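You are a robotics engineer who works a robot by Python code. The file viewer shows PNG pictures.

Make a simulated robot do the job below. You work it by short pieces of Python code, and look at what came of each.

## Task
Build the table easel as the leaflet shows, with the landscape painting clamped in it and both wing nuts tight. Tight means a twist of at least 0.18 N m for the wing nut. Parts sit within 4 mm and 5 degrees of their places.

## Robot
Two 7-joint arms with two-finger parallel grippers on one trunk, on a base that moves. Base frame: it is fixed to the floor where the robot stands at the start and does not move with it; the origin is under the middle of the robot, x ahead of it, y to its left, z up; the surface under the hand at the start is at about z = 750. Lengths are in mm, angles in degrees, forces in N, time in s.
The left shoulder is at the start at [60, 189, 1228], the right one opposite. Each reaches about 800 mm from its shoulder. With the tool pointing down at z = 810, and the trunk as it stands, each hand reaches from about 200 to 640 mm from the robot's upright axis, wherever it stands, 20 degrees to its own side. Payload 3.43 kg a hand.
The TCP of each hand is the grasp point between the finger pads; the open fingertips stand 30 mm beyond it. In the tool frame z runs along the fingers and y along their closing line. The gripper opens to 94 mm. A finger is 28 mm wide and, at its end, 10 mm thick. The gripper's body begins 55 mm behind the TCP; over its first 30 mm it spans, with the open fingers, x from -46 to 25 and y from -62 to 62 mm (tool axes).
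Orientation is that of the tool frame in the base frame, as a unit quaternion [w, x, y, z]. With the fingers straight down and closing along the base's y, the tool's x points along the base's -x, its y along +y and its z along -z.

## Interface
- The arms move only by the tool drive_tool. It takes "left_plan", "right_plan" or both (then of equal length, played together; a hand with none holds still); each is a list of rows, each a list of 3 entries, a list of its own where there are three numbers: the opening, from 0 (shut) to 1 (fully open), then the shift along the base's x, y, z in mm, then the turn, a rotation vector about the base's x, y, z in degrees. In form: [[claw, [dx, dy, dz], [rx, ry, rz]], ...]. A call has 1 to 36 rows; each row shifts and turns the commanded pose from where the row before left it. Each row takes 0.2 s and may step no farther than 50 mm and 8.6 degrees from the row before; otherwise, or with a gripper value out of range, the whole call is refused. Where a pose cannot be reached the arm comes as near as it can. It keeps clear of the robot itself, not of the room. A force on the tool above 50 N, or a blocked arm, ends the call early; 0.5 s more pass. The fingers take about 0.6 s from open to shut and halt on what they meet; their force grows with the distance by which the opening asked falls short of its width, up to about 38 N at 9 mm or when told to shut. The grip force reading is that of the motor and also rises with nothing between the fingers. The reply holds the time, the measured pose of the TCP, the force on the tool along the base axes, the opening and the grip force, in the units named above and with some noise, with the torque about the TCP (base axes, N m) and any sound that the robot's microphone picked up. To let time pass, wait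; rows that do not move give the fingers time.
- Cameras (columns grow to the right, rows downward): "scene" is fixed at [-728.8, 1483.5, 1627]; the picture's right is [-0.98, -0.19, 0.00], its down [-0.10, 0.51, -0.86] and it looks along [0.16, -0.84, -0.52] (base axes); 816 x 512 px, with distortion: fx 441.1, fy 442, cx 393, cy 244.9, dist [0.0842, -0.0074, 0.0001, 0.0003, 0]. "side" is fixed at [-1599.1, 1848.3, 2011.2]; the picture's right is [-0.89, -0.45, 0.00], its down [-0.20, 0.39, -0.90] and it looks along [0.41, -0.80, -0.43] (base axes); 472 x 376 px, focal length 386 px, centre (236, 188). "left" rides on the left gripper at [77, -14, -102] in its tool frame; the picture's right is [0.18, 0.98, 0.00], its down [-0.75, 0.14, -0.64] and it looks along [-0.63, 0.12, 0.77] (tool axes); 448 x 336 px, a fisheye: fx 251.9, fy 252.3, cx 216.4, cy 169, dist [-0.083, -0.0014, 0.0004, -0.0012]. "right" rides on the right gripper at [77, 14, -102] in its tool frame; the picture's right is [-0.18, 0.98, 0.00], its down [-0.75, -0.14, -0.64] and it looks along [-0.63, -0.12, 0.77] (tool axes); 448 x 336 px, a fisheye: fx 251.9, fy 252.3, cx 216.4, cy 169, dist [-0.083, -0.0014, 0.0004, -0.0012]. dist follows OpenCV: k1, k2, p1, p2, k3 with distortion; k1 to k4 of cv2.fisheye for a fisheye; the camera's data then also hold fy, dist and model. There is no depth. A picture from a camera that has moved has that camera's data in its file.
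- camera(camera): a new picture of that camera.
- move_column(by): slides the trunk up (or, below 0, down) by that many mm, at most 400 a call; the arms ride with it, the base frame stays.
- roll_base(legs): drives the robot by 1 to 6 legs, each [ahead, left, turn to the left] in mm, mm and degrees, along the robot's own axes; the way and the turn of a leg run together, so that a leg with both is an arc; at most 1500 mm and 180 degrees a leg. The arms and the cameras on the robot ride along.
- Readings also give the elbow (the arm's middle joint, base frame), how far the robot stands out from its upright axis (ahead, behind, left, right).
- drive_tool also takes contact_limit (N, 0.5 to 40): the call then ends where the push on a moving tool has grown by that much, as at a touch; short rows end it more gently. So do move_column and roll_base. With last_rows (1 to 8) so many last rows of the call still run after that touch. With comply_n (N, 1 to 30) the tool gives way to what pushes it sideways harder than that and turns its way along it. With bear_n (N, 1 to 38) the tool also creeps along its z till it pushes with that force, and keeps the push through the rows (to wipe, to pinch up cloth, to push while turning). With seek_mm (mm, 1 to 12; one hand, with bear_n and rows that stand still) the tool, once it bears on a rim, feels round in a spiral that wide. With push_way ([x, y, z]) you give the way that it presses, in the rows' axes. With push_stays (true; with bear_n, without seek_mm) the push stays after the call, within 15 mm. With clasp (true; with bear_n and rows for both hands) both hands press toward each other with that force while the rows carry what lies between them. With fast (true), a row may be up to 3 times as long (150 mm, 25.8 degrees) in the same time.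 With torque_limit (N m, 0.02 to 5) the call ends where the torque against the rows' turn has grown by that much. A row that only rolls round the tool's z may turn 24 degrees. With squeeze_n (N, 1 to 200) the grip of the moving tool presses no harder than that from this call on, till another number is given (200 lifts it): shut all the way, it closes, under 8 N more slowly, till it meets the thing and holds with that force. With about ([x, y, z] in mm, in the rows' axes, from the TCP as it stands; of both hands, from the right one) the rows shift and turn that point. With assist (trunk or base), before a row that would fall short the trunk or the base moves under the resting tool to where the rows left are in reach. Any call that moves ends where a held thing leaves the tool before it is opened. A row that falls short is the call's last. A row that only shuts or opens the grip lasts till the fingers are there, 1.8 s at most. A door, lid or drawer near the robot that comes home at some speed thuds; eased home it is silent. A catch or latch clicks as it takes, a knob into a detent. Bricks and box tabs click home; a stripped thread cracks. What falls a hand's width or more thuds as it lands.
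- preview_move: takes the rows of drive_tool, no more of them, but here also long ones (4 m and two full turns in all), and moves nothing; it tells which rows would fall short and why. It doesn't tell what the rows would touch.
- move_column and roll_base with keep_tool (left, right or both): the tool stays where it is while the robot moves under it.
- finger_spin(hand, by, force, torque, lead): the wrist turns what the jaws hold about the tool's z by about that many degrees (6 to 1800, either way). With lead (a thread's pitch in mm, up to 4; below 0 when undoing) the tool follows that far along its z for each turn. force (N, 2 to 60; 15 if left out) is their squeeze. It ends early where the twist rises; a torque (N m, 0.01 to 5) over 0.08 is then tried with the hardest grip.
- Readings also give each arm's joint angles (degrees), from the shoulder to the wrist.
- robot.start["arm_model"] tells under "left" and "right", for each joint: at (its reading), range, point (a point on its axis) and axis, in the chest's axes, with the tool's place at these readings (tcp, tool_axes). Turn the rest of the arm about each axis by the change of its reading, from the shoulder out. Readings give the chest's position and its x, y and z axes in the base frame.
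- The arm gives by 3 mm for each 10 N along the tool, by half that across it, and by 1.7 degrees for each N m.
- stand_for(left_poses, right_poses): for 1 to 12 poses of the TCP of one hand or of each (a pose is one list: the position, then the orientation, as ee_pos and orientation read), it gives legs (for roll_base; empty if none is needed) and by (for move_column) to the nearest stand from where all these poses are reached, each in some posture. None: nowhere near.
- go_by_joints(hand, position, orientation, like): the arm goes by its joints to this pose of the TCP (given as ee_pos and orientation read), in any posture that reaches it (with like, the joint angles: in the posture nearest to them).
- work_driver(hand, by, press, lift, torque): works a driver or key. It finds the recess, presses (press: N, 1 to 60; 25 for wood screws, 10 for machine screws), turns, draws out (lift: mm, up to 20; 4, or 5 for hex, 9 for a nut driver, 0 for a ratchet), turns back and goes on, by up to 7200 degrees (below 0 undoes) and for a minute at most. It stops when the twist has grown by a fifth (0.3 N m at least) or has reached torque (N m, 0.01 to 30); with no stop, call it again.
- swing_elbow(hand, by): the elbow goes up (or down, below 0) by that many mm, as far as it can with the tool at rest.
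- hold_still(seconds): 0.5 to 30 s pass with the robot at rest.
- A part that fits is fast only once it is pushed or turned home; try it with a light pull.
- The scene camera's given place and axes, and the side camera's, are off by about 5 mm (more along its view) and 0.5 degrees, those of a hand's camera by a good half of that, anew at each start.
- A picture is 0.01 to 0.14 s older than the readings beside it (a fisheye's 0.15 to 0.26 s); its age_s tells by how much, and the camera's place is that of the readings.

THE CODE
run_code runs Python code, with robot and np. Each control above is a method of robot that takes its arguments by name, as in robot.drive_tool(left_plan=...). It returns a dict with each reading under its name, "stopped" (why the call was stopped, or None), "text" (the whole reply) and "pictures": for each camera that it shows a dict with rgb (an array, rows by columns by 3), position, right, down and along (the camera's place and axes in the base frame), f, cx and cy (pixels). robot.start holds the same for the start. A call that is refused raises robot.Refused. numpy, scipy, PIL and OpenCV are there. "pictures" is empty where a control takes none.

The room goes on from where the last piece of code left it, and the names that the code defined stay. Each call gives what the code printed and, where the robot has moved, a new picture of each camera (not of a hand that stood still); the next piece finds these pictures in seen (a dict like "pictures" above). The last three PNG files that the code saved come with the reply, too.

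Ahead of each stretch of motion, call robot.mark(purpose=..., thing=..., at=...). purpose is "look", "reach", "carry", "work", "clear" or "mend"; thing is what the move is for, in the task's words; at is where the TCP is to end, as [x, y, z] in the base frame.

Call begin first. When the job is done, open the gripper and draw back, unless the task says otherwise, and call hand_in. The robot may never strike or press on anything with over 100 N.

Request:
begin()

```text
The code runs in /workdir/runs/start0.
time: 0.0
left_ee_pos: [443.9, 184.6, 1111.6]
left_orientation: [-0.001, 0.0, 1.0, 0.0]
left_contact_force: [0.4, 0.8, -0.2]
left_torque: [0.01, 0.0, 0.0]
left_opening: 94.0
left_grasp_force: 0.0
left_joint angles: [-0.5, 18.6, 16.6, 101.0, 0.0, 43.8, 0.5]
left_elbow: [230.8, 188.7, 1487.8]
right_ee_pos: [309.7, -161.0, 1107.2]
right_orientation: [-0.001, 0.0, 1.0, 0.0]
right_contact_force: [0.5, -0.3, -0.5]
right_torque: [-0.02, -0.02, -0.02]
right_opening: 94.1
right_grasp_force: 0.1
right_joint angles: [-6.2, -5.4, 26.8, 125.9, 0.0, 32.8, 6.2]
right_elbow: [137.8, -181.9, 1521.2]
trunk travel left (down, up): [-800.0, 190.0]
robot x, y, heading: [-3.8, -1.2, 0.0]
stands out: [490.0, 230.0, 255.0, 261.0]
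chest position: [1.2, -0.4, 1227.2]
chest axes: [[1.0, 0.0, -0.0012], [0.0, 1.0, -0.0001], [0.0012, 0.0001, 1.0]]
at 0 s; pictures: scene, right, left, side
```

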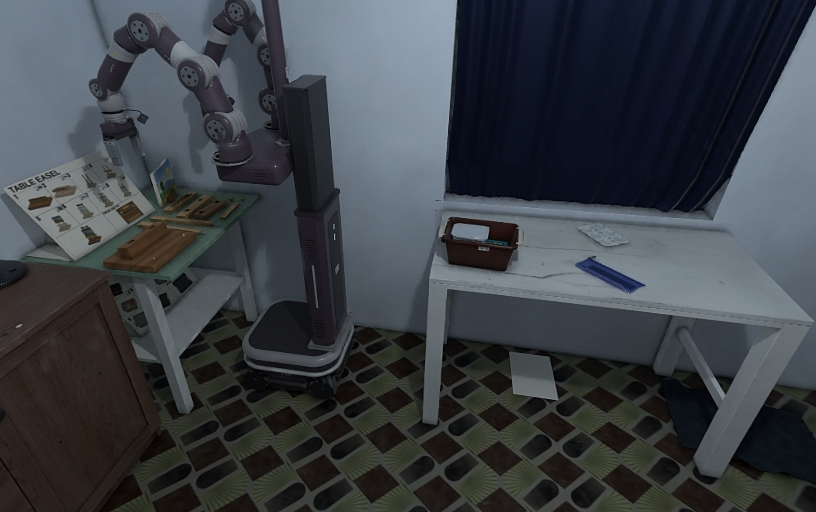

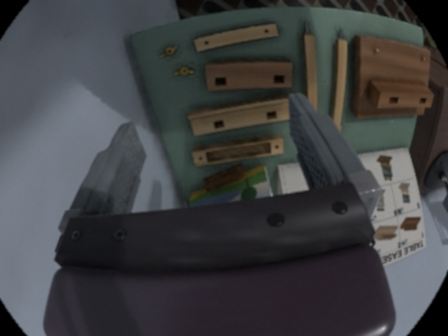

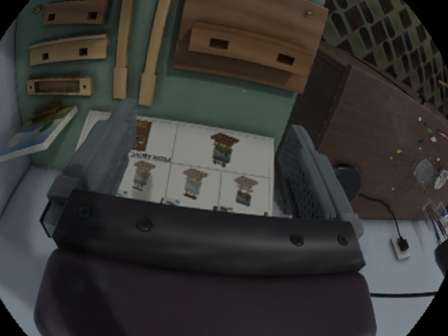

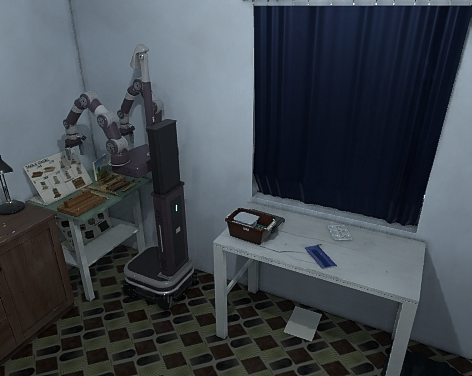

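```python
from PIL import Image
import cv2, os, json
print(robot.start.keys())
P=robot.start['pictures']
for k,v in P.items():
    print(k,{a:(b if a!='rgb' else b.shape) for a,b in v.items()})
print(robot.start['arm_model'])
def up(rgb,box=None,s=3,name='a.png',gain=1.0,gamma=1.0):
    a=rgb if box is None else rgb[box[1]:box[3],box[0]:box[2]]
    a=np.clip(((a.astype(float)/255*gain))**gamma*255,0,255).astype(np.uint8)
    b=cv2.resize(a,None,fx=s,fy=s,interpolation=cv2.INTER_CUBIC)
    Image.fromarray(b).save(name)
up(P['scene']['rgb'],(0,130,280,300),5,'a.png',1.5)
up(P['right']['rgb'],None,3,'b.png',1.6)
up(P['left']['rgb'],None,3,'c.png',1.6)
```

```text
dict_keys(['stopped', 'text', 'time', 'left_ee_pos', 'left_orientation', 'left_contact_force', 'left_torque', 'left_opening', 'left_grasp_force', 'left_joint angles', 'left_elbow', 'right_ee_pos', 'right_orientation', 'right_contact_force', 'right_torque', 'right_opening', 'right_grasp_force', 'right_joint angles', 'right_elbow', 'trunk travel left (down, up)', 'robot x, y, heading', 'stands out', 'chest position', 'chest axes', 'pictures', 'arm_model'])
scene {'position': array([-728.8, 1483.5, 1627. ]), 'right': array([-0.9819, -0.1894,  0.    ]), 'down': array([-0.0977,  0.5066, -0.8566]), 'along': array([ 0.1623, -0.8411, -0.5159]), 'f': 441.1, 'cx': 393.0, 'cy': 244.9, 'fy': 442.0, 'dist': array([ 0.0842, -0.0074,  0.0001,  0.0003,  0.    ]), 'model': 'radial', 'age_s': 0.095, 'rgb': (512, 816, 3)}
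right {'position': array([ 232.8, -147.1, 1209.3]), 'right': array([ 0.1851,  0.9827, -0.0013]), 'down': array([ 0.7552, -0.1414,  0.64  ]), 'along': array([ 0.6287, -0.1195, -0.7684]), 'f': 251.9, 'cx': 216.4, 'cy': 169.0, 'fy': 252.3, 'dist': array([-0.083 , -0.0014,  0.0004, -0.0012]), 'model': 'fisheye', 'age_s': 0.17, 'rgb': (336, 448, 3)}
left {'position': array([ 366.7,  170.5, 1213. ]), 'right': array([-1.839e-01,  9.829e-01,  6.000e-04]), 'down': array([0.7537, 0.1405, 0.6421]), 'along': array([ 0.631 ,  0.1186, -0.7667]), 'f': 251.9, 'cx': 216.4, 'cy': 169.0, 'fy': 252.3, 'dist': array([-0.083 , -0.0014,  0.0004, -0.0012]), 'model': 'fisheye', 'age_s': 0.241, 'rgb': (336, 448, 3)}
side {'position': array([-1599.1,  1848.3,  2011.2]), 'right': array([-0.8914, -0.4532,  0.    ]), 'down': array([-0.1967,  0.3868, -0.9009]), 'along': array([ 0.4083, -0.8031, -0.4339]), 'f': 386.0, 'cx': 236.0, 'cy': 188.0, 'age_s': 0.051, 'rgb': (376, 472, 3)}
{'left': {'at': [-0.53, 18.58, 16.64, 100.96, 0.0, 43.82, 0.53], 'range': [[-129.0, 129.0], [-18.0, 155.0], [-26.0, 95.0], [2.0, 147.0], [-164.0, 164.0], [-115.0, 55.0], [-172.0, 172.0]], 'point': [[58.7, 188.8, -99.5], [58.6, 188.8, 0.5], [109.0, 188.3, 151.0], [228.7, 187.2, 260.9], [313.7, 186.4, 222.5], [441.2, 185.2, 90.0], [441.3, 185.2, 20.0]], 'axis': [[-0.0012, -0.0001, 1.0], [0.0093, 1.0, 0.0001], [0.0093, 1.0, 0.0001], [0.0093, 1.0, 0.0001], [-0.6932, 0.0064, 0.7207], [0.0093, 1.0, 0.0001], [-0.0011, -0.0001, 1.0]], 'slides': [False, False, False, False, False, False, False], 'tcp': [441.5, 185.2, -115.0], 'tool_axes': [[-1.0, 0.0, -0.0011], [0.0, 1.0, 0.0001], [0.0011, 0.0001, -1.0]]}, 'right': {'at': [-6.15, -5.38, 26.76, 125.86, -0.02, 32.77, 6.17], 'range': [[-129.0, 129.0], [-18.0, 155.0], [-26.0, 95.0], [2.0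, 147.0], [-164.0, 164.0], [-115.0, 55.0], [-172.0, 172.0]], 'point': [[58.7, -188.9, -99.5], [58.6, -188.9, 0.5], [43.6, -190.5, 158.5], [133.1, -180.8, 293.8], [208.7, -172.7, 239.9], [307.8, -162.0, 85.3], [307.9, -162.0, 15.3]], 'axis': [[0.0012, 0.0001, -1.0], [-0.1072, 0.9942, -0.0001], [-0.1072, 0.9942, -0.0001], [-0.1072, 0.9942, -0.0001], [0.5389, 0.058, -0.8403], [-0.1075, 0.9942, -0.0003], [0.001, -0.0002, -1.0]], 'slides': [False, False, False, False, False, False, False], 'tcp': [308.0, -162.1, -119.7], 'tool_axes': [[-1.0, -0.0001, -0.001], [-0.0001, 1.0, -0.0002], [0.001, -0.0002, -1.0]]}}
at 0 s; pictures: a.png, b.png, c.png
```

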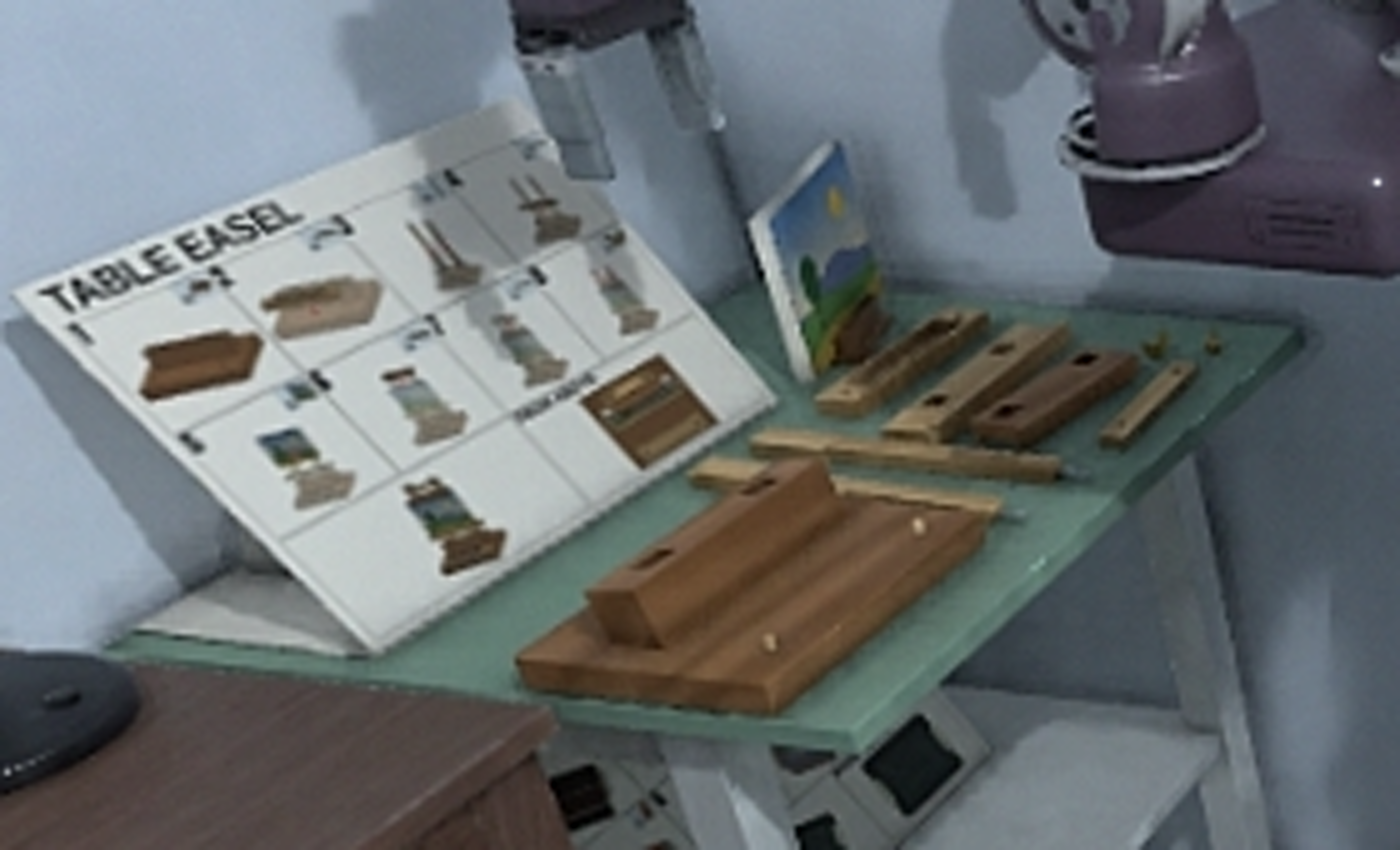

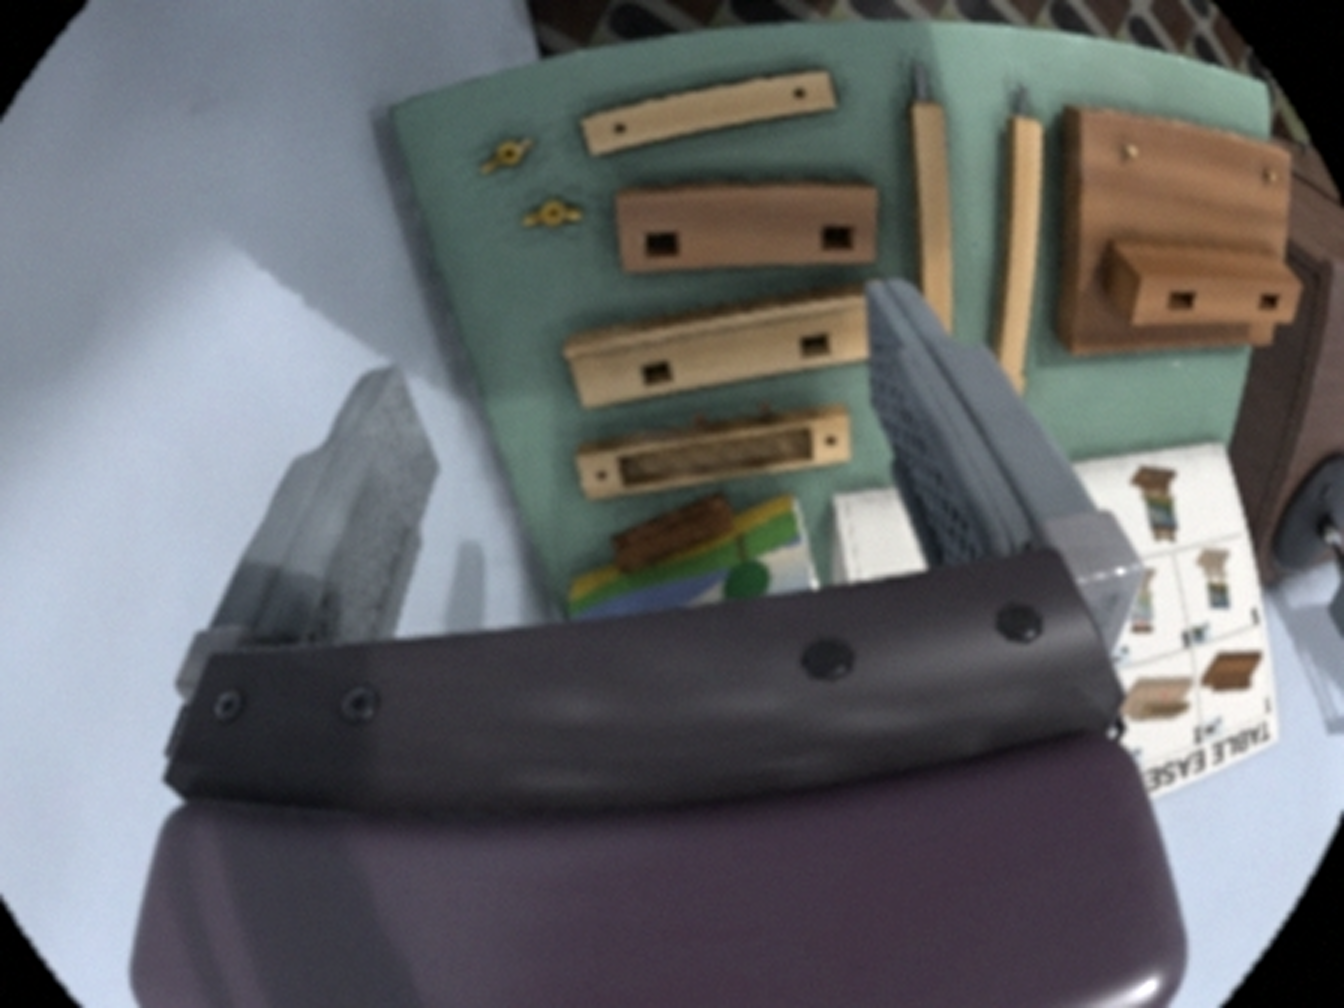

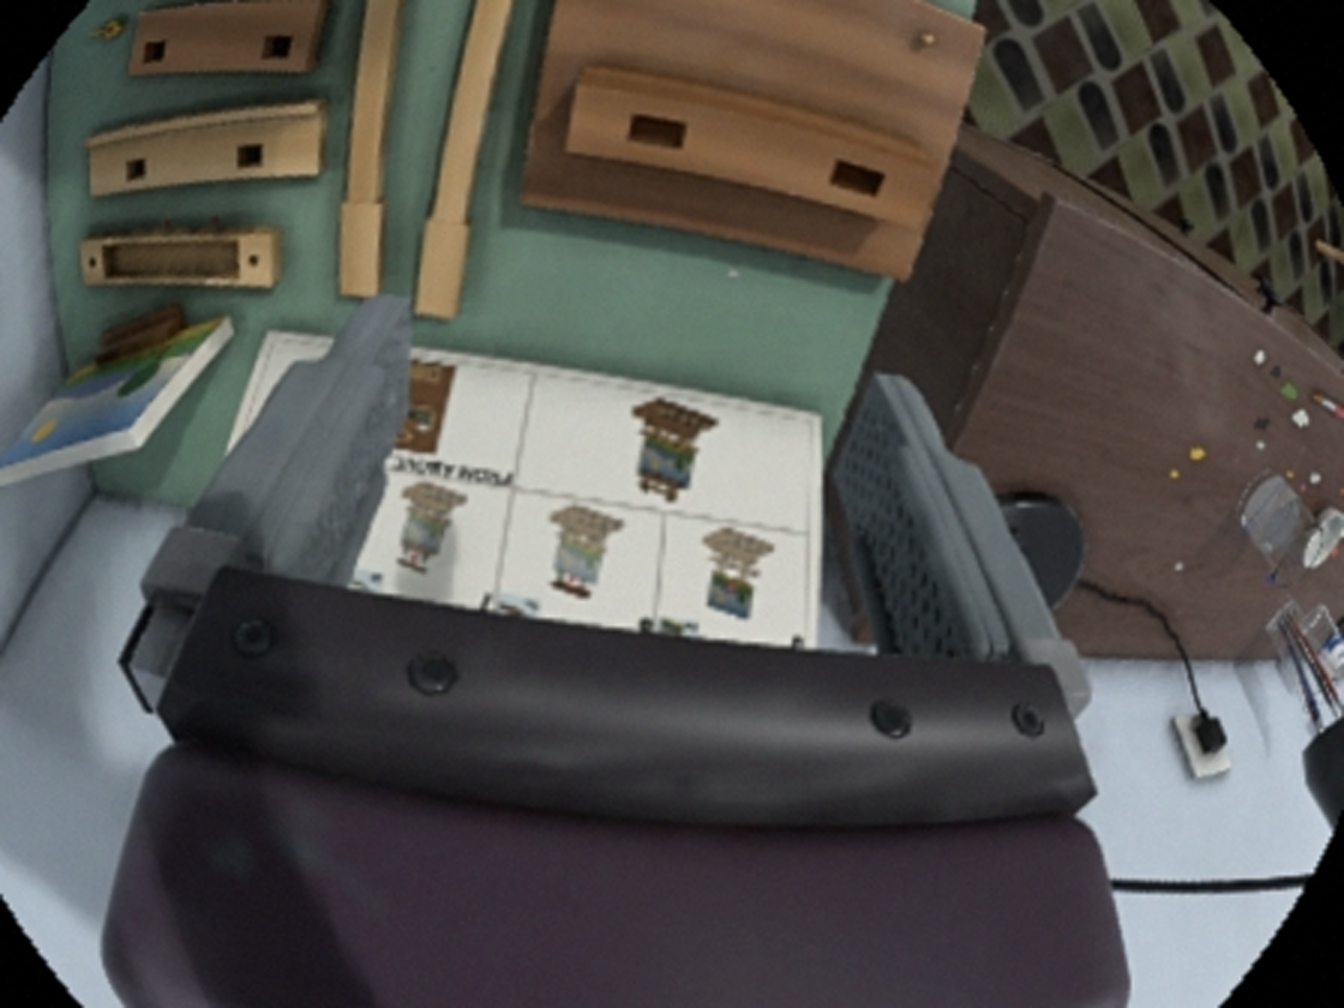

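```python
from scipy.spatial.transform import Rotation as Rot
import time, pickle
def Rc(c): return np.array([c['right'],c['down'],c['along']],float)
def proj(c,X):
    X=np.atleast_2d(np.array(X,float))
    p=(X-c['position'])@Rc(c).T
    fy=c.get('fy',c['f'])
    if c.get('model')=='fisheye':
        r=np.hypot(p[:,0],p[:,1]); th=np.arctan2(r,p[:,2]); k=c['dist']
        td=th*(1+k[0]*th**2+k[1]*th**4+k[2]*th**6+k[3]*th**8)
        s=td/np.maximum(r,1e-9); x=p[:,0]*s; y=p[:,1]*s
    else:
        x=p[:,0]/p[:,2]; y=p[:,1]/p[:,2]
        if 'dist' in c:
            k1,k2,p1,p2,k3=c['dist']; r2=x*x+y*y; d=1+k1*r2+k2*r2**2+k3*r2**3
            x,y=x*d+2*p1*x*y+p2*(r2+2*x*x), y*d+p1*(r2+2*y*y)+2*p2*x*y
    return np.stack([c['f']*x+c['cx'],fy*y+c['cy']],1)
def ray(c,uv):
    u,v=uv; fy=c.get('fy',c['f'])
    x=(u-c['cx'])/c['f']; y=(v-c['cy'])/fy
    if c.get('model')=='fisheye':
        td=np.hypot(x,y); k=c['dist']; th=td
        for i in range(30):
            th=th-(th*(1+k[0]*th**2+k[1]*th**4+k[2]*th**6+k[3]*th**8)-td)/(1+3*k[0]*th**2+5*k[1]*th**4+7*k[2]*th**6+9*k[3]*th**8)
        s=np.sin(th)/max(td,1e-9); d=np.array([x*s,y*s,np.cos(th)])
    else:
        if 'dist' in c:
            K=np.array([[c['f'],0,c['cx']],[0,fy,c['cy']],[0,0,1]])
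            x,y=cv2.undistortPoints(np.array([[[u,v]]],float),K,np.array(c['dist']))[0,0]
        d=np.array([x,y,1.]); d/=np.linalg.norm(d)
    return d@Rc(c)
def onz(c,uv,z):
    d=ray(c,uv); return c['position']+d*(z-c['position'][2])/d[2]
def tri(obs):
    A=np.zeros((3,3)); b=np.zeros(3)
    for c,uv in obs:
        d=ray(c,uv); M=np.eye(3)-np.outer(d,d); A+=M; b+=M@c['position']
    X=np.linalg.solve(A,b)
    return X,[np.round(proj(c,X)[0]-np.array(uv),1) for c,uv in obs]
def avg(cam,n=6):
    acc=[]
    for i in range(n):
        r=robot.camera(camera=cam); c=r['pictures'][cam]; acc.append(c['rgb'].astype(np.float32))
    c=dict(c); c['rgb']=np.mean(acc,0); return c
def tone(a,gain=1.6,gamma=1.0):
    return np.clip(((a.astype(float)/255*gain))**gamma*255,0,255).astype(np.uint8)
def planeview(c,O,U,V,ur,vr,s=2,gain=1.6,grid=None):
    # picture of the plane O+u*U+v*V ; u to right, v downward
    us=np.arange(ur[0],ur[1],1/s); vs=np.arange(vr[0],vr[1],1/s)
    uu,vv=np.meshgrid(us,vs)
    X=np.array(O)+uu.reshape(-1,1)*np.array(U)+vv.reshape(-1,1)*np.array(V)
    p=proj(c,X).astype(np.float32)
    im=cv2.remap(c['rgb'].astype(np.float32),p[:,0].reshape(uu.shape),p[:,1].reshape(uu.shape),cv2.INTER_CUBIC)
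    im=tone(np.clip(im,0,255),gain)
    return np.ascontiguousarray(im)
def top(c,z,xr,yr,s=2,gain=1.6,grid=50,name=None):
    # robot's view: x up, y to the left
    im=planeview(c,[0,0,z],[0,-1,0],[-1,0,0],(-yr[1],-yr[0]),(-xr[1],-xr[0]),s,gain)
    if grid:
        for x in range(int(np.ceil(xr[0]/grid))*grid,int(xr[1])+1,grid):
            v=int(round((xr[1]-x)*s)); cv2.line(im,(0,v),(12,v),(255,0,0),1); cv2.putText(im,str(x),(14,v+4),0,0.45,(255,255,0),1)
            for y in range(int(np.ceil(yr[0]/grid))*grid,int(yr[1])+1,grid):
                u=int(round((yr[1]-y)*s)); cv2.drawMarker(im,(u,v),(255,0,0),cv2.MARKER_CROSS,5,1)
        for y in range(int(np.ceil(yr[0]/grid))*grid,int(yr[1])+1,grid):
            u=int(round((yr[1]-y)*s)); cv2.putText(im,str(y),(u-12,14),0,0.45,(255,255,0),1)
    if name: Image.fromarray(im).save(name)
    return im
S0=avg('scene',8); L0=avg('left',6); R0=avg('right',6)
top(R0,750,(200,750),(-450,400),1.6,name='a.png')
top(L0,750,(200,750),(-450,400),1.6,name='b.png')
up(S0['rgb'],(0,140,170,270),8,'c.png',1.5)
print(robot.camera(camera='side')['time'])
```

```text
Traceback (most recent call last):
  File "code2", line 73, in <module>
    print(robot.camera(camera='side')['time'])
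          ~~~~~~~~~~~~~~~~~~~~~~~~~~~^^^^^^^^
KeyError: 'time'
at 0 s; pictures: a.png, b.png, c.png
```

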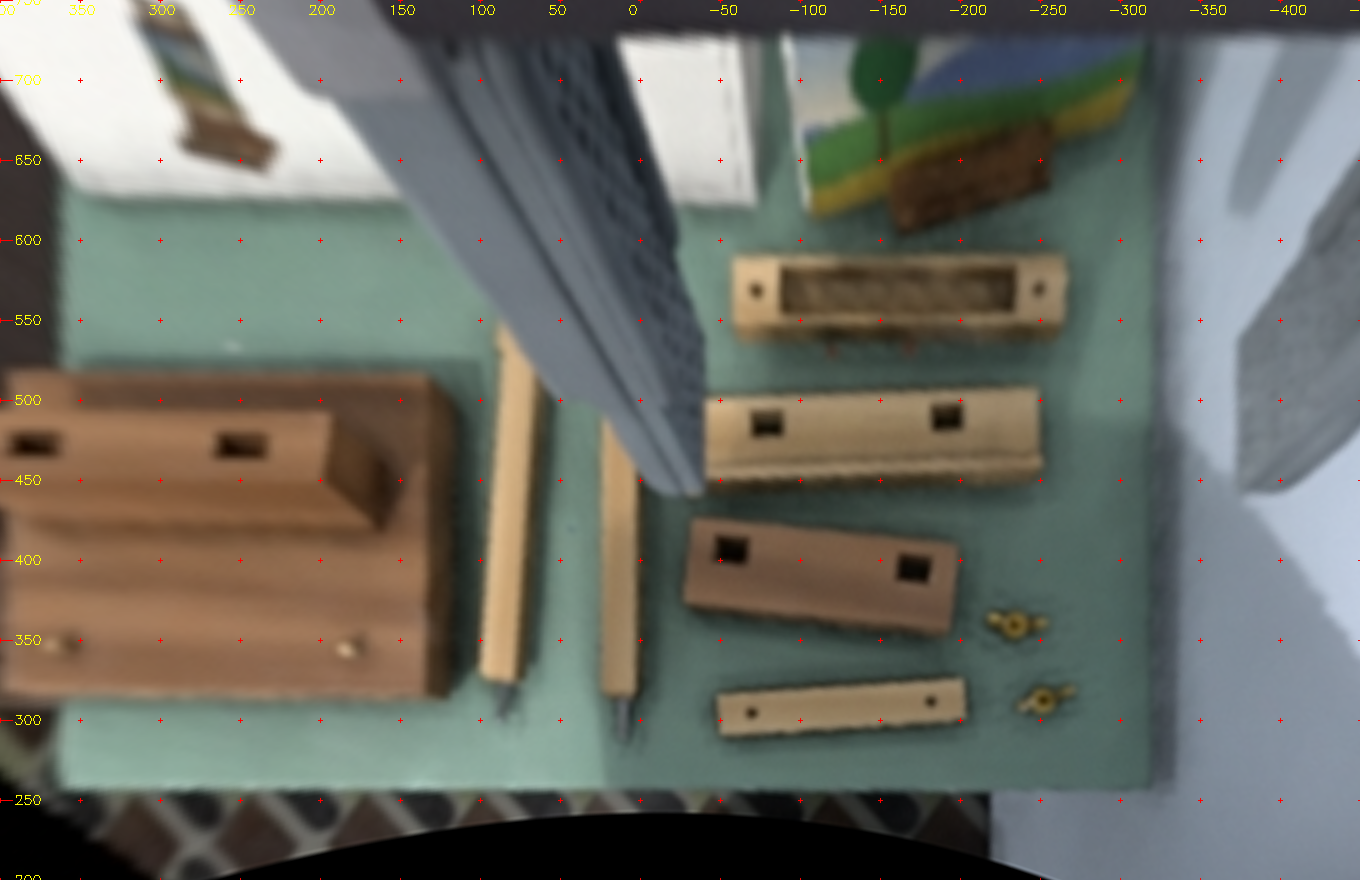

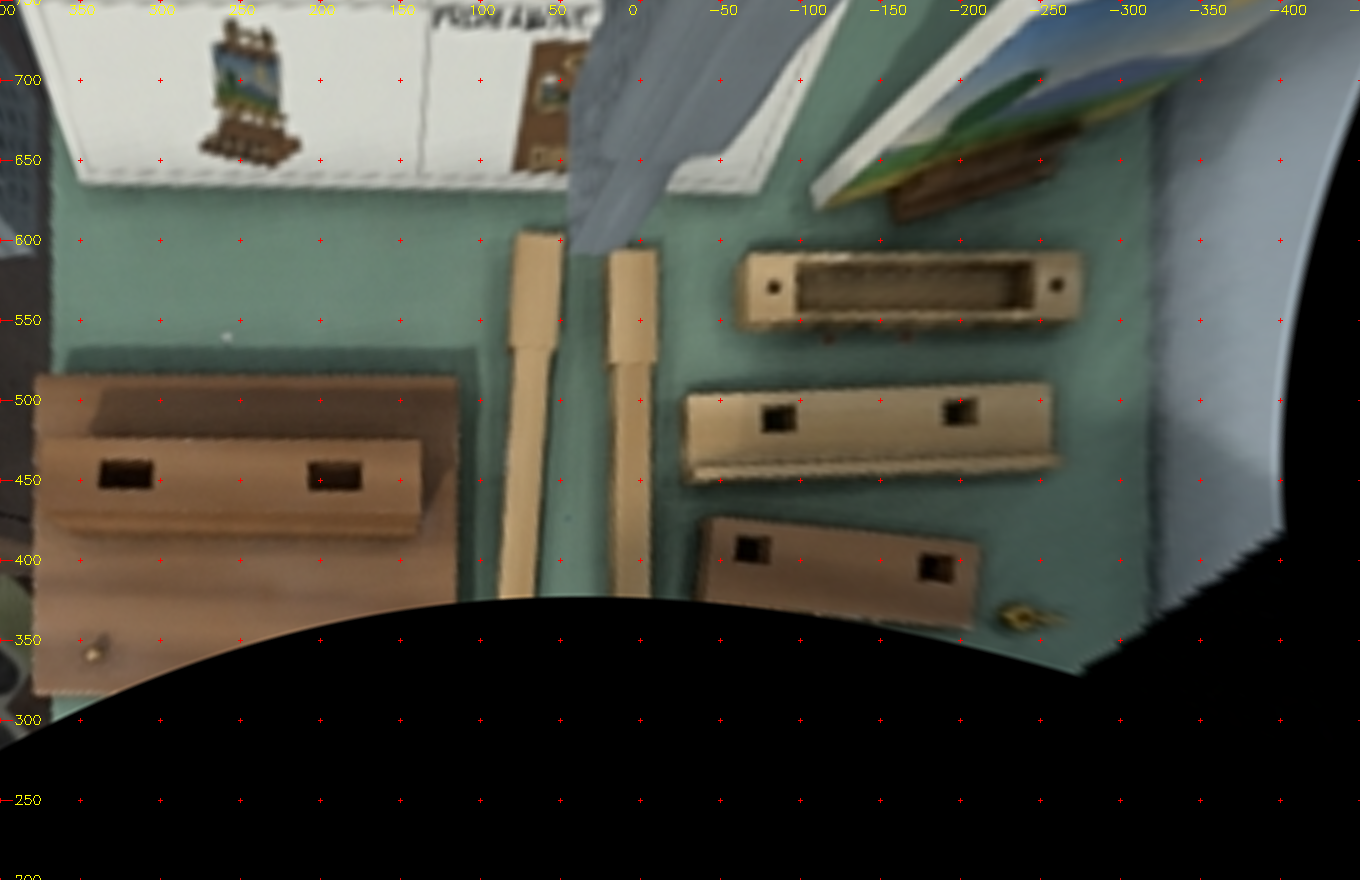

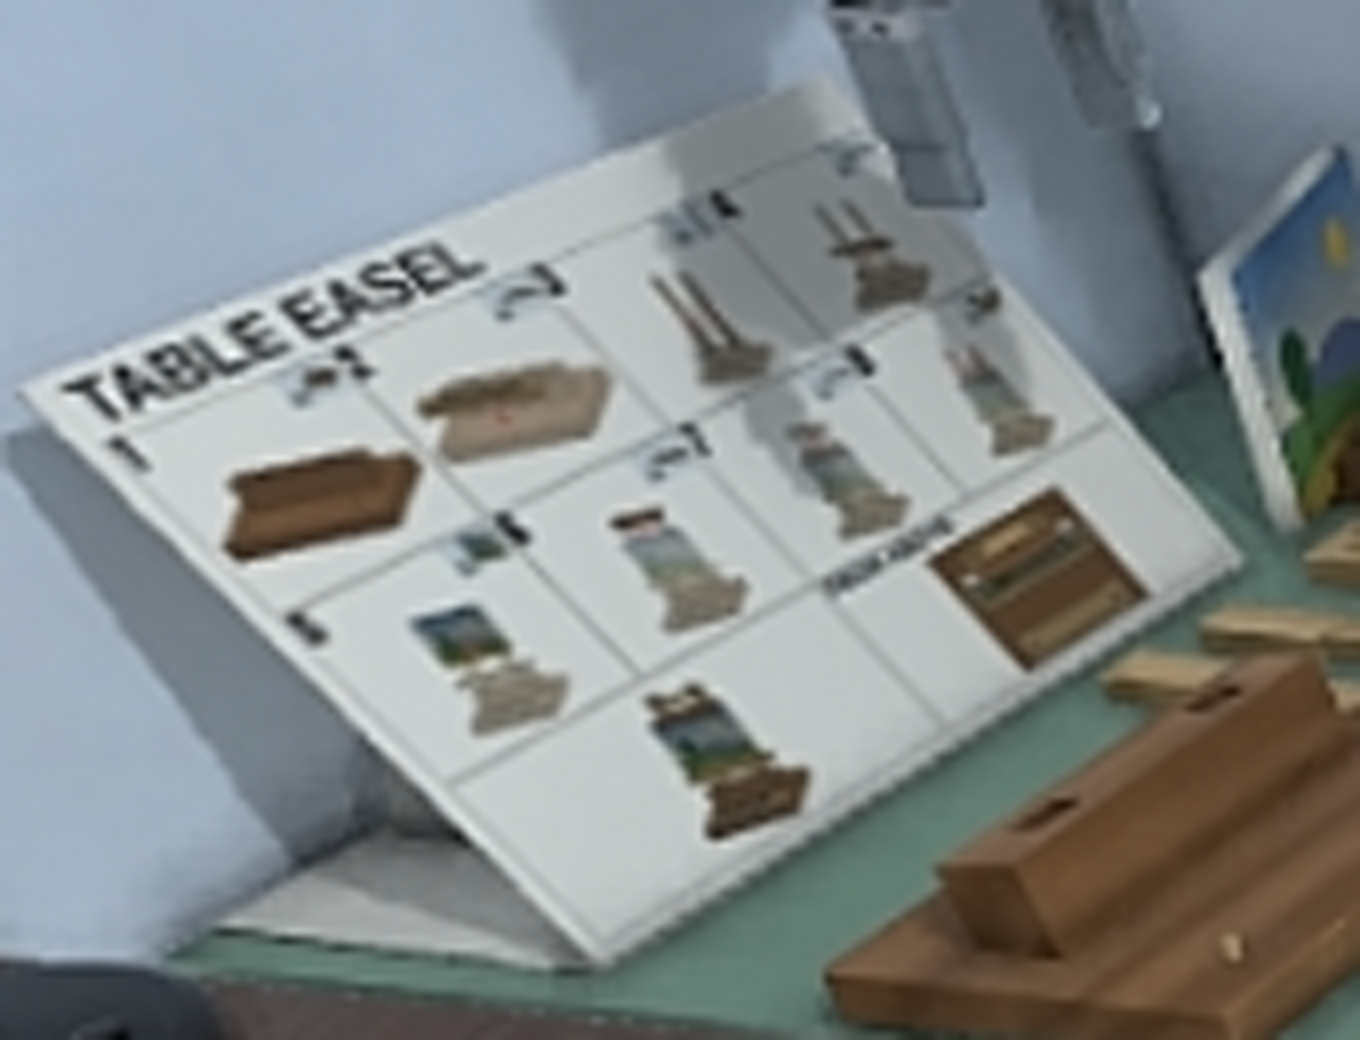

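```python
# leaflet corners
bl=tri([(S0,(599/8-.5,140+966/8-.5)),(L0,(822/3-.5,415/3-.5)),(R0,(1228/3-.5,443/3-.5))]);print(bl)
br=tri([(S0,(1243/8-.5,140+560/8-.5)),(L0,(268/3-.5,334/3-.5)),(R0,(834/3-.5,495/3-.5))]);print(br)
tl=tri([(S0,(16/8-.5,140+390/8-.5)),(R0,(1276/3-.5,750/3-.5))]);print(tl)
d=ray(S0,(820/8-.5,140+75/8-.5)); print(S0['position']+d*(br[0][1]-S0['position'][1])/d[1])
d=ray(S0,(16/8-.5,140+390/8-.5)); print(S0['position']+d*(bl[0][1]-S0['position'][1])/d[1])
for k,c in (('L',L0),('R',R0)): print(k,c['position'])
up(S0['rgb'],(90,150,270,280),8,'a.png',1.7)
SD=avg('side',8)
up(SD['rgb'],(10,130,160,230),8,'b.png',1.6)
```

```text
(array([636.78293433, 358.50667478, 744.65050631]), [array([ 0.4, -0.5]), array([ 2.6, -0.2]), array([-1.3,  0.5])])
(array([637.62293239, -72.73202653, 736.1403654 ]), [array([ 0.8, -0.7]), array([ 2.9, -0.6]), array([-1.1,  1.4])])
(array([ 793.30008194,  352.75223346, 1007.34177879]), [array([-1.6, -2. ]), array([-0.3, -2.3])])
[792.59784456 -72.73202653 994.09140265]
[ 783.50708561  358.50667478 1003.6764632 ]
L [ 366.7  170.5 1213. ]
R [ 232.8 -147.1 1209.3]
at 0 s; pictures: a.png, b.png
```

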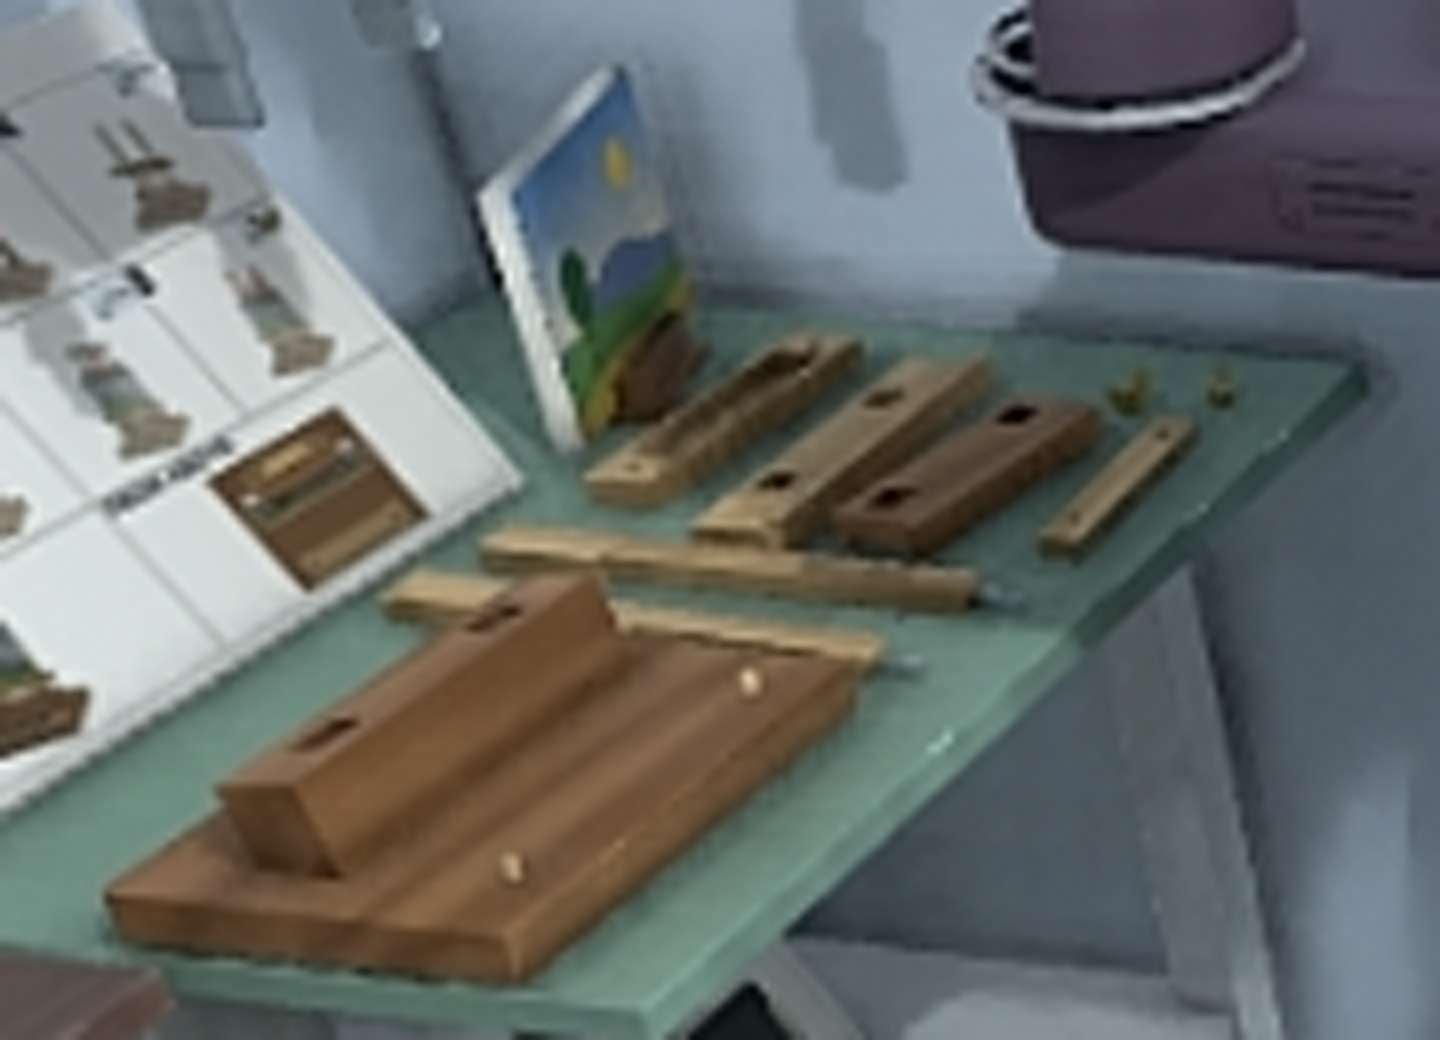

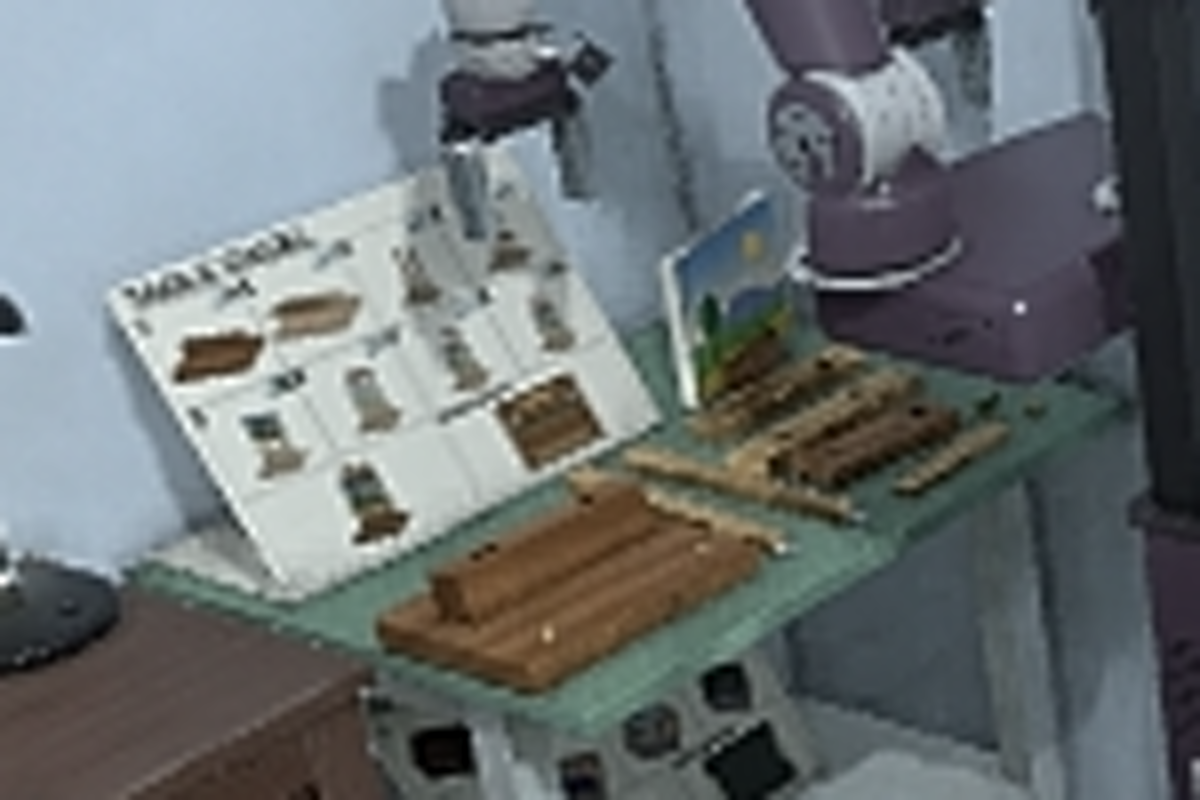

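```python
print('cab foot',onz(S0,(160,432),0),onz(S0,(95,511),0),'table leg',onz(S0,(186,414),0),onz(S0,(250,322),0))
def s8(u,v): return (90+u/8-.5,150+v/8-.5)
def h3(u,v): return (u/3-.5,v/3-.5)
pts={
'peg L top':[(S0,s8(510,858)),(L0,h3(926,38)),(R0,h3(1270,175))],
'peg R top':[(S0,s8(748,672)),(R0,h3(1130,150))],
'sockL':[(S0,s8(328,733)),(L0,h3(857,178)),(R0,h3(1269,301))],
'sockR':[(S0,s8(495,617)),(L0,h3(657,131)),(R0,h3(1181,299))],
'base top back L':[(S0,s8(106,897)),(L0,h3(908,280)),(R0,h3(1271,345))],
'base top front L':[(S0,s8(512,936)),(L0,h3(983,27)),(R0,h3(1288,150))],
'ledge holeL':[(S0,s8(776,481)),(L0,h3(250,155)),(R0,h3(815,344))],
'ledge holeR':[(S0,s8(882,398)),(L0,h3(136,168)),(R0,h3(656,372))],
'clamp holeL':[(S0,s8(896,496)),(L0,h3(278,46)),(R0,h3(838,237))],
'clamp holeR':[(S0,s8(1016,413)),(L0,h3(154,51)),(R0,h3(661,243))],
'tray holeL':[(S0,s8(634,467)),(L0,h3(253,260)),(R0,h3(830,440))],
'cap holeL':[(S0,s8(1076,518)),(R0,h3(798,93))],
'cap holeR':[(S0,s8(1165,432)),(R0,h3(619,128))],
'paint TL front':[(S0,s8(505,195)),(L0,h3(138,446))],
'table front R':[(S0,s8(1360,362)),(R0,h3(392,108))],
'table front L':[(S0,s8(652,1012)),(R0,h3(1268,85))],
}
for k,o in pts.items():
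    X,e=tri(o); print(k,X.round(1),e)
AM=robot.start['arm_model']
def fk(hand,q,chest=None):
    m=AM[hand]; R=np.eye(3); t=np.zeros(3); pts=[]
    for i in range(7):
        p=np.array(m['point'][i]); a=np.array(m['axis'][i]); a=a/np.linalg.norm(a)
        pts.append(R@p+t)
        Ri=Rot.from_rotvec(a*np.radians(q[i]-m['at'][i])).as_matrix()
        t=R@(p-Ri@p)+t; R=R@Ri
    tcp=R@np.array(m['tcp'])+t; T=R@np.array(m['tool_axes']).T
    c=np.array(chest if chest is not None else [1.2,-0.4,1227.2])
    return tcp+c,T,np.array(pts)+c
from scipy.optimize import least_squares
def ik(hand,pos,T,q0=None,chest=None,margin=2):
    m=AM[hand]; rg=np.array(m['range']); q0=np.array(m['at'] if q0 is None else q0,float)
    q0=np.clip(q0,rg[:,0]+margin+.01,rg[:,1]-margin-.01)
    def f(q):
        p,R,_=fk(hand,q,chest); return np.r_[p-pos,np.degrees(Rot.from_matrix(R@T.T).as_rotvec())*3,(q-q0)*0.003]
    r=least_squares(f,q0,bounds=(rg[:,0]+margin,rg[:,1]-margin))
    return r.x,np.linalg.norm(r.fun[:3]),np.linalg.norm(r.fun[3:6])/3
print(fk('left',AM['left']['at'])[:2])
```

```text
cab foot [442.69798203 474.88803739   0.        ] [4.61555032e+02 7.83653104e+02 2.27373675e-13] table leg [390.59517939 379.89409212   0.        ] [ 399.76952194 -215.17983461    0.        ]
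peg L top [342.8 333.8 776.1] [array([1.5, 0.1]), array([1.4, 0.6]), array([0. , 1.3])]
peg R top [341.1 166.  775.4] [array([1.1, 0.3]), array([1. , 1.7])]
sockL [441.1 304.5 812.4] [array([ 0.8, -0.1]), array([2.1, 0.4]), array([-0.7,  0.7])]
sockR [440.8 192.8 811.6] [array([ 1.1, -0.3]), array([2.9, 0.5]), array([-0.9,  1.1])]
base top back L [509.8 374.8 763.8] [array([-0. , -0.3]), array([1.2, 0.2]), array([-0.7, -0.2])]
base top front L [317.2 373.9 765.3] [array([ 1.4, -0. ]), array([1.9, 0.5]), array([-0.3,  1.2])]
ledge holeL [489.  -80.4 747. ] [array([ 1.3, -0.7]), array([2.9, 0.1]), array([-0.6,  1.4])]
ledge holeR [ 493.7 -193.4  745.9] [array([ 1.6, -0.9]), array([2.8, 0.3]), array([-0.1,  1.4])]
clamp holeL [405.8 -59.4 756.6] [array([ 0.9, -0.7]), array([ 2.7, -0.1]), array([-0.7,  1.2])]
clamp holeR [ 395.8 -171.   756.6] [array([ 1.8, -1. ]), array([2.9, 0.1]), array([0.4, 2.1])]
tray holeL [569.9 -75.8 749.9] [array([ 0.9, -0.8]), array([ 3. , -0.1]), array([-1.1,  1. ])]
cap holeL [308.9 -67.5 745.4] [array([1.1, 0.1]), array([1.5, 1.9])]
cap holeR [ 317.  -180.1  743.2] [array([ 1.2, -0. ]), array([1.8, 1.9])]
paint TL front [ 651.9 -130.4  875.6] [array([-0.6, -0. ]), array([-0.5, -0.9])]
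table front R [ 265.9 -320.   730.9] [array([ 1.6, -0.5]), array([2.8, 2. ])]
table front L [259.8 380.3 736.8] [array([0.6, 0.1]), array([0.4, 0.6])]
(array([ 442.7,  184.8, 1112.2]), array([[-1.0e+00,  0.0e+00,  1.1e-03],
       [ 0.0e+00,  1.0e+00,  1.0e-04],
       [-1.1e-03,  1.0e-04, -1.0e+00]]))
at 0 s; pictures: none, as the robot has not moved
```

```python
def ony(c,uv,y):
    d=ray(c,uv); return c['position']+d*(y-c['position'][1])/d[1]
for p in [(218,792),(288,792),(338,878),(245,862)]: print(ony(S0,s8(*p),345).round(1))
def Tz(z,y):
    z=np.array(z,float); z/=np.linalg.norm(z); y=np.array(y,float); y=y-z*(y@z); y/=np.linalg.norm(y)
    return np.array([np.cross(y,z),y,z]).T
def RX(a): return Rot.from_euler('x',a,degrees=True).as_matrix()
def RY(a): return Rot.from_euler('y',a,degrees=True).as_matrix()
def RZ(a): return Rot.from_euler('z',a,degrees=True).as_matrix()
T0=Tz([0,0,-1],[0,1,0])
lean=12
def best_ik(hand,pos,T,chest,n=4):
    best=None
    for j7 in (0,100,-100):
      for j5 in (0,):
        q0=np.array([0,30,20,90,j5,30,j7],float)
        r=ik(hand,np.array(pos,float),T,q0,chest)
        if best is None or r[1]+r[2]<best[1]+best[2]-1e-3: best=r
        if best[1]+best[2]<0.3: return best
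    return best
poses={
'tray pick':([570,-163,770],RZ(90)@T0),
'tray place':([342,250,795],RZ(90)@T0),
'paint pick':([670,-215,865],RY(10)@RZ(90)@T0),
'paint place':([465,249,1010],RY(lean)@RZ(90)@T0),
'clamp above':([480,249,1110],RY(lean)@RZ(90)@T0),
'nutL':([500,305,1090],RY(lean)@T0),
'nut pick':([313,-250,775],T0),
}
for hand,bs in (('right',[(0,0),(60,150),(60,250),(120,250)]),('left',[(0,0),(60,-60),(120,-60)])):
  for b in bs:
    print(hand,b)
    for k,(p,T) in poses.items():
        ok=[]
        for zc in (1000,1100,1200,1300,1400):
            r=best_ik(hand,p,T,[b[0],b[1],zc])
            if r[1]+r[2]<0.5: ok.append(zc)
        print('   ',k,ok)
```

```text
[467.9 345.  802.7]
[434.  345.  806.7]
[425.2 345.  763.5]
[467.9 345.  766.7]
right (0, 0)
    tray pick [1000, 1100, 1200]
    tray place [1000, 1100, 1200]
    paint pick []
    paint place []
    clamp above []
    nutL []
    nut pick [1000, 1100, 1200, 1300, 1400]
right (60, 150)
    tray pick [1000, 1100, 1200, 1300]
    tray place [1000, 1100, 1200, 1300, 1400]
    paint pick []
    paint place [1300, 1400]
    clamp above [1400]
    nutL []
    nut pick [1000, 1100, 1200, 1300, 1400]
right (60, 250)
    tray pick [1000, 1100, 1200]
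    tray place [1000, 1100, 1200, 1300, 1400]
    paint pick []
    paint place [1200, 1300, 1400]
    clamp above [1300, 1400]
    nutL [1400]
    nut pick [1000, 1100, 1200, 1300, 1400]
right (120, 250)
    tray pick [1000, 1100, 1200, 1300]
    tray place [1000, 1100, 1200, 1300, 1400]
    paint pick []
    paint place [1200, 1300, 1400]
    clamp above [1300, 1400]
    nutL [1300, 1400]
    nut pick [1000, 1100, 1200, 1300, 1400]
left (0, 0)
    tray pick []
    tray place [1000, 1100, 1200, 1300, 1400]
    paint pick []
    paint place [1200, 1300, 1400]
    clamp above [1400]
    nutL [1400]
    nut pick [1000, 1100, 1200]
left (60, -60)
    tray pick [1000, 1100, 1200]
    tray place [1000, 1100, 1200, 1300, 1400]
    paint pick []
    paint place [1200, 1300, 1400]
    clamp above [1300, 1400]
    nutL [1300, 1400]
    nut pick [1000, 1100, 1200, 1300]
left (120, -60)
    tray pick [1000, 1100, 1200, 1300]
    tray place [1000, 1100, 1200, 1300, 1400]
    paint pick []
    paint place [1200, 1300, 1400]
    clamp above [1300, 1400]
    nutL [1300, 1400]
    nut pick [1000, 1100, 1200, 1300, 1400]
at 0 s; pictures: none, as the robot has not moved
```

```python
from scipy.spatial.transform import Slerp
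from scipy.interpolate import PchipInterpolator
ST=dict(robot.start); CLAW={'left':1.0,'right':1.0}
def q2T(q): return Rot.from_quat([q[1],q[2],q[3],q[0]]).as_matrix()
def T2q(T):
    q=Rot.from_matrix(T).as_quat(); return [float(q[3]),float(q[0]),float(q[1]),float(q[2])]
def pose(h): return np.array(ST[h+'_ee_pos'],float),q2T(ST[h+'_orientation'])
def upd(r,show=True):
    for k,v in r.items():
        if k not in('pictures',): ST[k]=v
    if show:
        print('t',r.get('time'),'stopped:',r.get('stopped'))
        for h in (show if isinstance(show,(list,tuple)) else ('left','right')):
            print(' ',h,ST[h+'_ee_pos'],ST[h+'_orientation'],'F',ST[h+'_contact_force'],'M',ST[h+'_torque'],'open',ST[h+'_opening'],'g',ST[h+'_grasp_force'],'q',ST[h+'_joint angles'])
        print('  chest',ST['chest position'],'robot',ST['robot x, y, heading'])
        known=('time','left_','right_','trunk travel','robot x','stands out','chest ')
        for l in r['text'].split('\n'):
            if l.strip() and not l.startswith(known): print('  >',l)
    return r
def dense(h,wps,start=None,c0=None,blend=0.25):
    p0,R0_=start if start is not None else pose(h)
    Ps=[p0]+[np.array(w[0],float) for w in wps]; Rs=[R0_]+[w[1] for w in wps]
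    Cs=[CLAW[h] if c0 is None else c0]
    for w in wps: Cs.append(w[2] if len(w)>2 and w[2] is not None else Cs[-1])
    return Ps,Rs,Cs
def plan(h,wps,mm=36,deg=7.0,start=None,n=None,ease=True,c0=None):
    Ps,Rs,Cs=dense(h,wps,start,c0)
    L=[max(np.linalg.norm(Ps[i+1]-Ps[i])/mm,np.degrees(Rot.from_matrix(Rs[i+1]@Rs[i].T).magnitude())/deg,0.3) for i in range(len(wps))]
    s=np.r_[0,np.cumsum(L)]
    fp=PchipInterpolator(s,np.array(Ps)) if len(s)>2 else (lambda t: Ps[0]+(Ps[1]-Ps[0])*(np.array(t)/s[1])[:,None])
    sl=Slerp(s,Rot.from_matrix(np.array(Rs)))
    N=n or int(np.ceil(s[-1]))+(1 if ease else 0)
    while True:
        w=np.ones(N)
        if ease and N>=3: w[0]=0.55; w[-1]=0.45
        t=np.clip(np.r_[0,np.cumsum(w)]/w.sum()*s[-1],0,s[-1])
        p=fp(t); R=sl(t); c=np.interp(t,s,Cs)
        dp=np.diff(p,axis=0); dr=np.degrees((R[1:]*R[:-1].inv()).as_rotvec())
        if n or (np.linalg.norm(dp,axis=1).max()<49 and np.linalg.norm(dr,axis=1).max()<8.5): break
        N+=1
    return [[float(np.clip(c[i+1],0,1)),[float(x) for x in dp[i]],[float(x) for x in dr[i]]] for i in range(N)]
def run(h,rows,show=True,**kw):
    for i in range(0,len(rows),36):
        r=robot.drive_tool(**{h+'_plan':rows[i:i+36]},**kw); CLAW[h]=rows[i:i+36][-1][0]
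        last=i+36>=len(rows) or r['stopped']
        upd(r,[h] if show and last else False)
        if r['stopped']: break
    return r
def prev(h,rows):
    r=robot.preview_move(**{h+'_plan':rows}); print('preview',len(rows),'rows:',r['text'][:700]); return r
VIEWS={'S0':S0,'L0':L0,'R0':R0}; HP={'L0':pose('left'),'R0':pose('right')}
def shot(h,name,n=5):
    c=avg(h,n); VIEWS[name]=c
    if h in('left','right'): HP[name]=pose(h)
    return c
T1=RY(-45)@T0
rows=plan('left',[([551,150,975],T1)])
prev('left',rows)
robot.mark(purpose='look',thing='leaflet',at=[551,150,975])
run('left',rows)
L1=shot('left','L1')
LO=np.array([785,352,1005.]); LU=np.array([0,-1,0.]); LV=np.array([633-785,0,750-1005.]); LV/=np.linalg.norm(LV)
Image.fromarray(planeview(L1,LO,LU,LV,(-10,435),(-10,310),3.2,1.3)).save('a.png')
up(L1['rgb'],None,3,'b.png',1.4)
```

```text
preview 8 rows: left hand would fall short: row 7 (row 7: joint 3 at its end (1 is at the shoulder); short by 14.0 mm and 4.0 degrees; another posture of the arm reaches the last pose; with assist the robot looks for a place from which the rows are in reach)
t 2.6 stopped: None
  left [535.2, 156.9, 996.2] [0.328, -0.001, 0.945, -0.002] F [-0.1, 0.2, -0.1] M [0.01, 0.02, -0.01] open 94.0 g 0.1 q [-5.3, -2.8, 92.7, 51.0, -76.2, 3.3, 80.5]
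  chest [0.1, -0.6, 1221.4] robot [-3.8, -1.2, 0.0]
  > left hand out of reach, approached as far as the arm can: row 7 (row 7: joint 3 at its end (1 is at the shoulder); short by 14.0 mm and 4.0 degrees)
  > left joints allow a turn about the tool's z of: [340.0, -110.0]
at 3 s; pictures: scene, left, side, a.png, b.png
```

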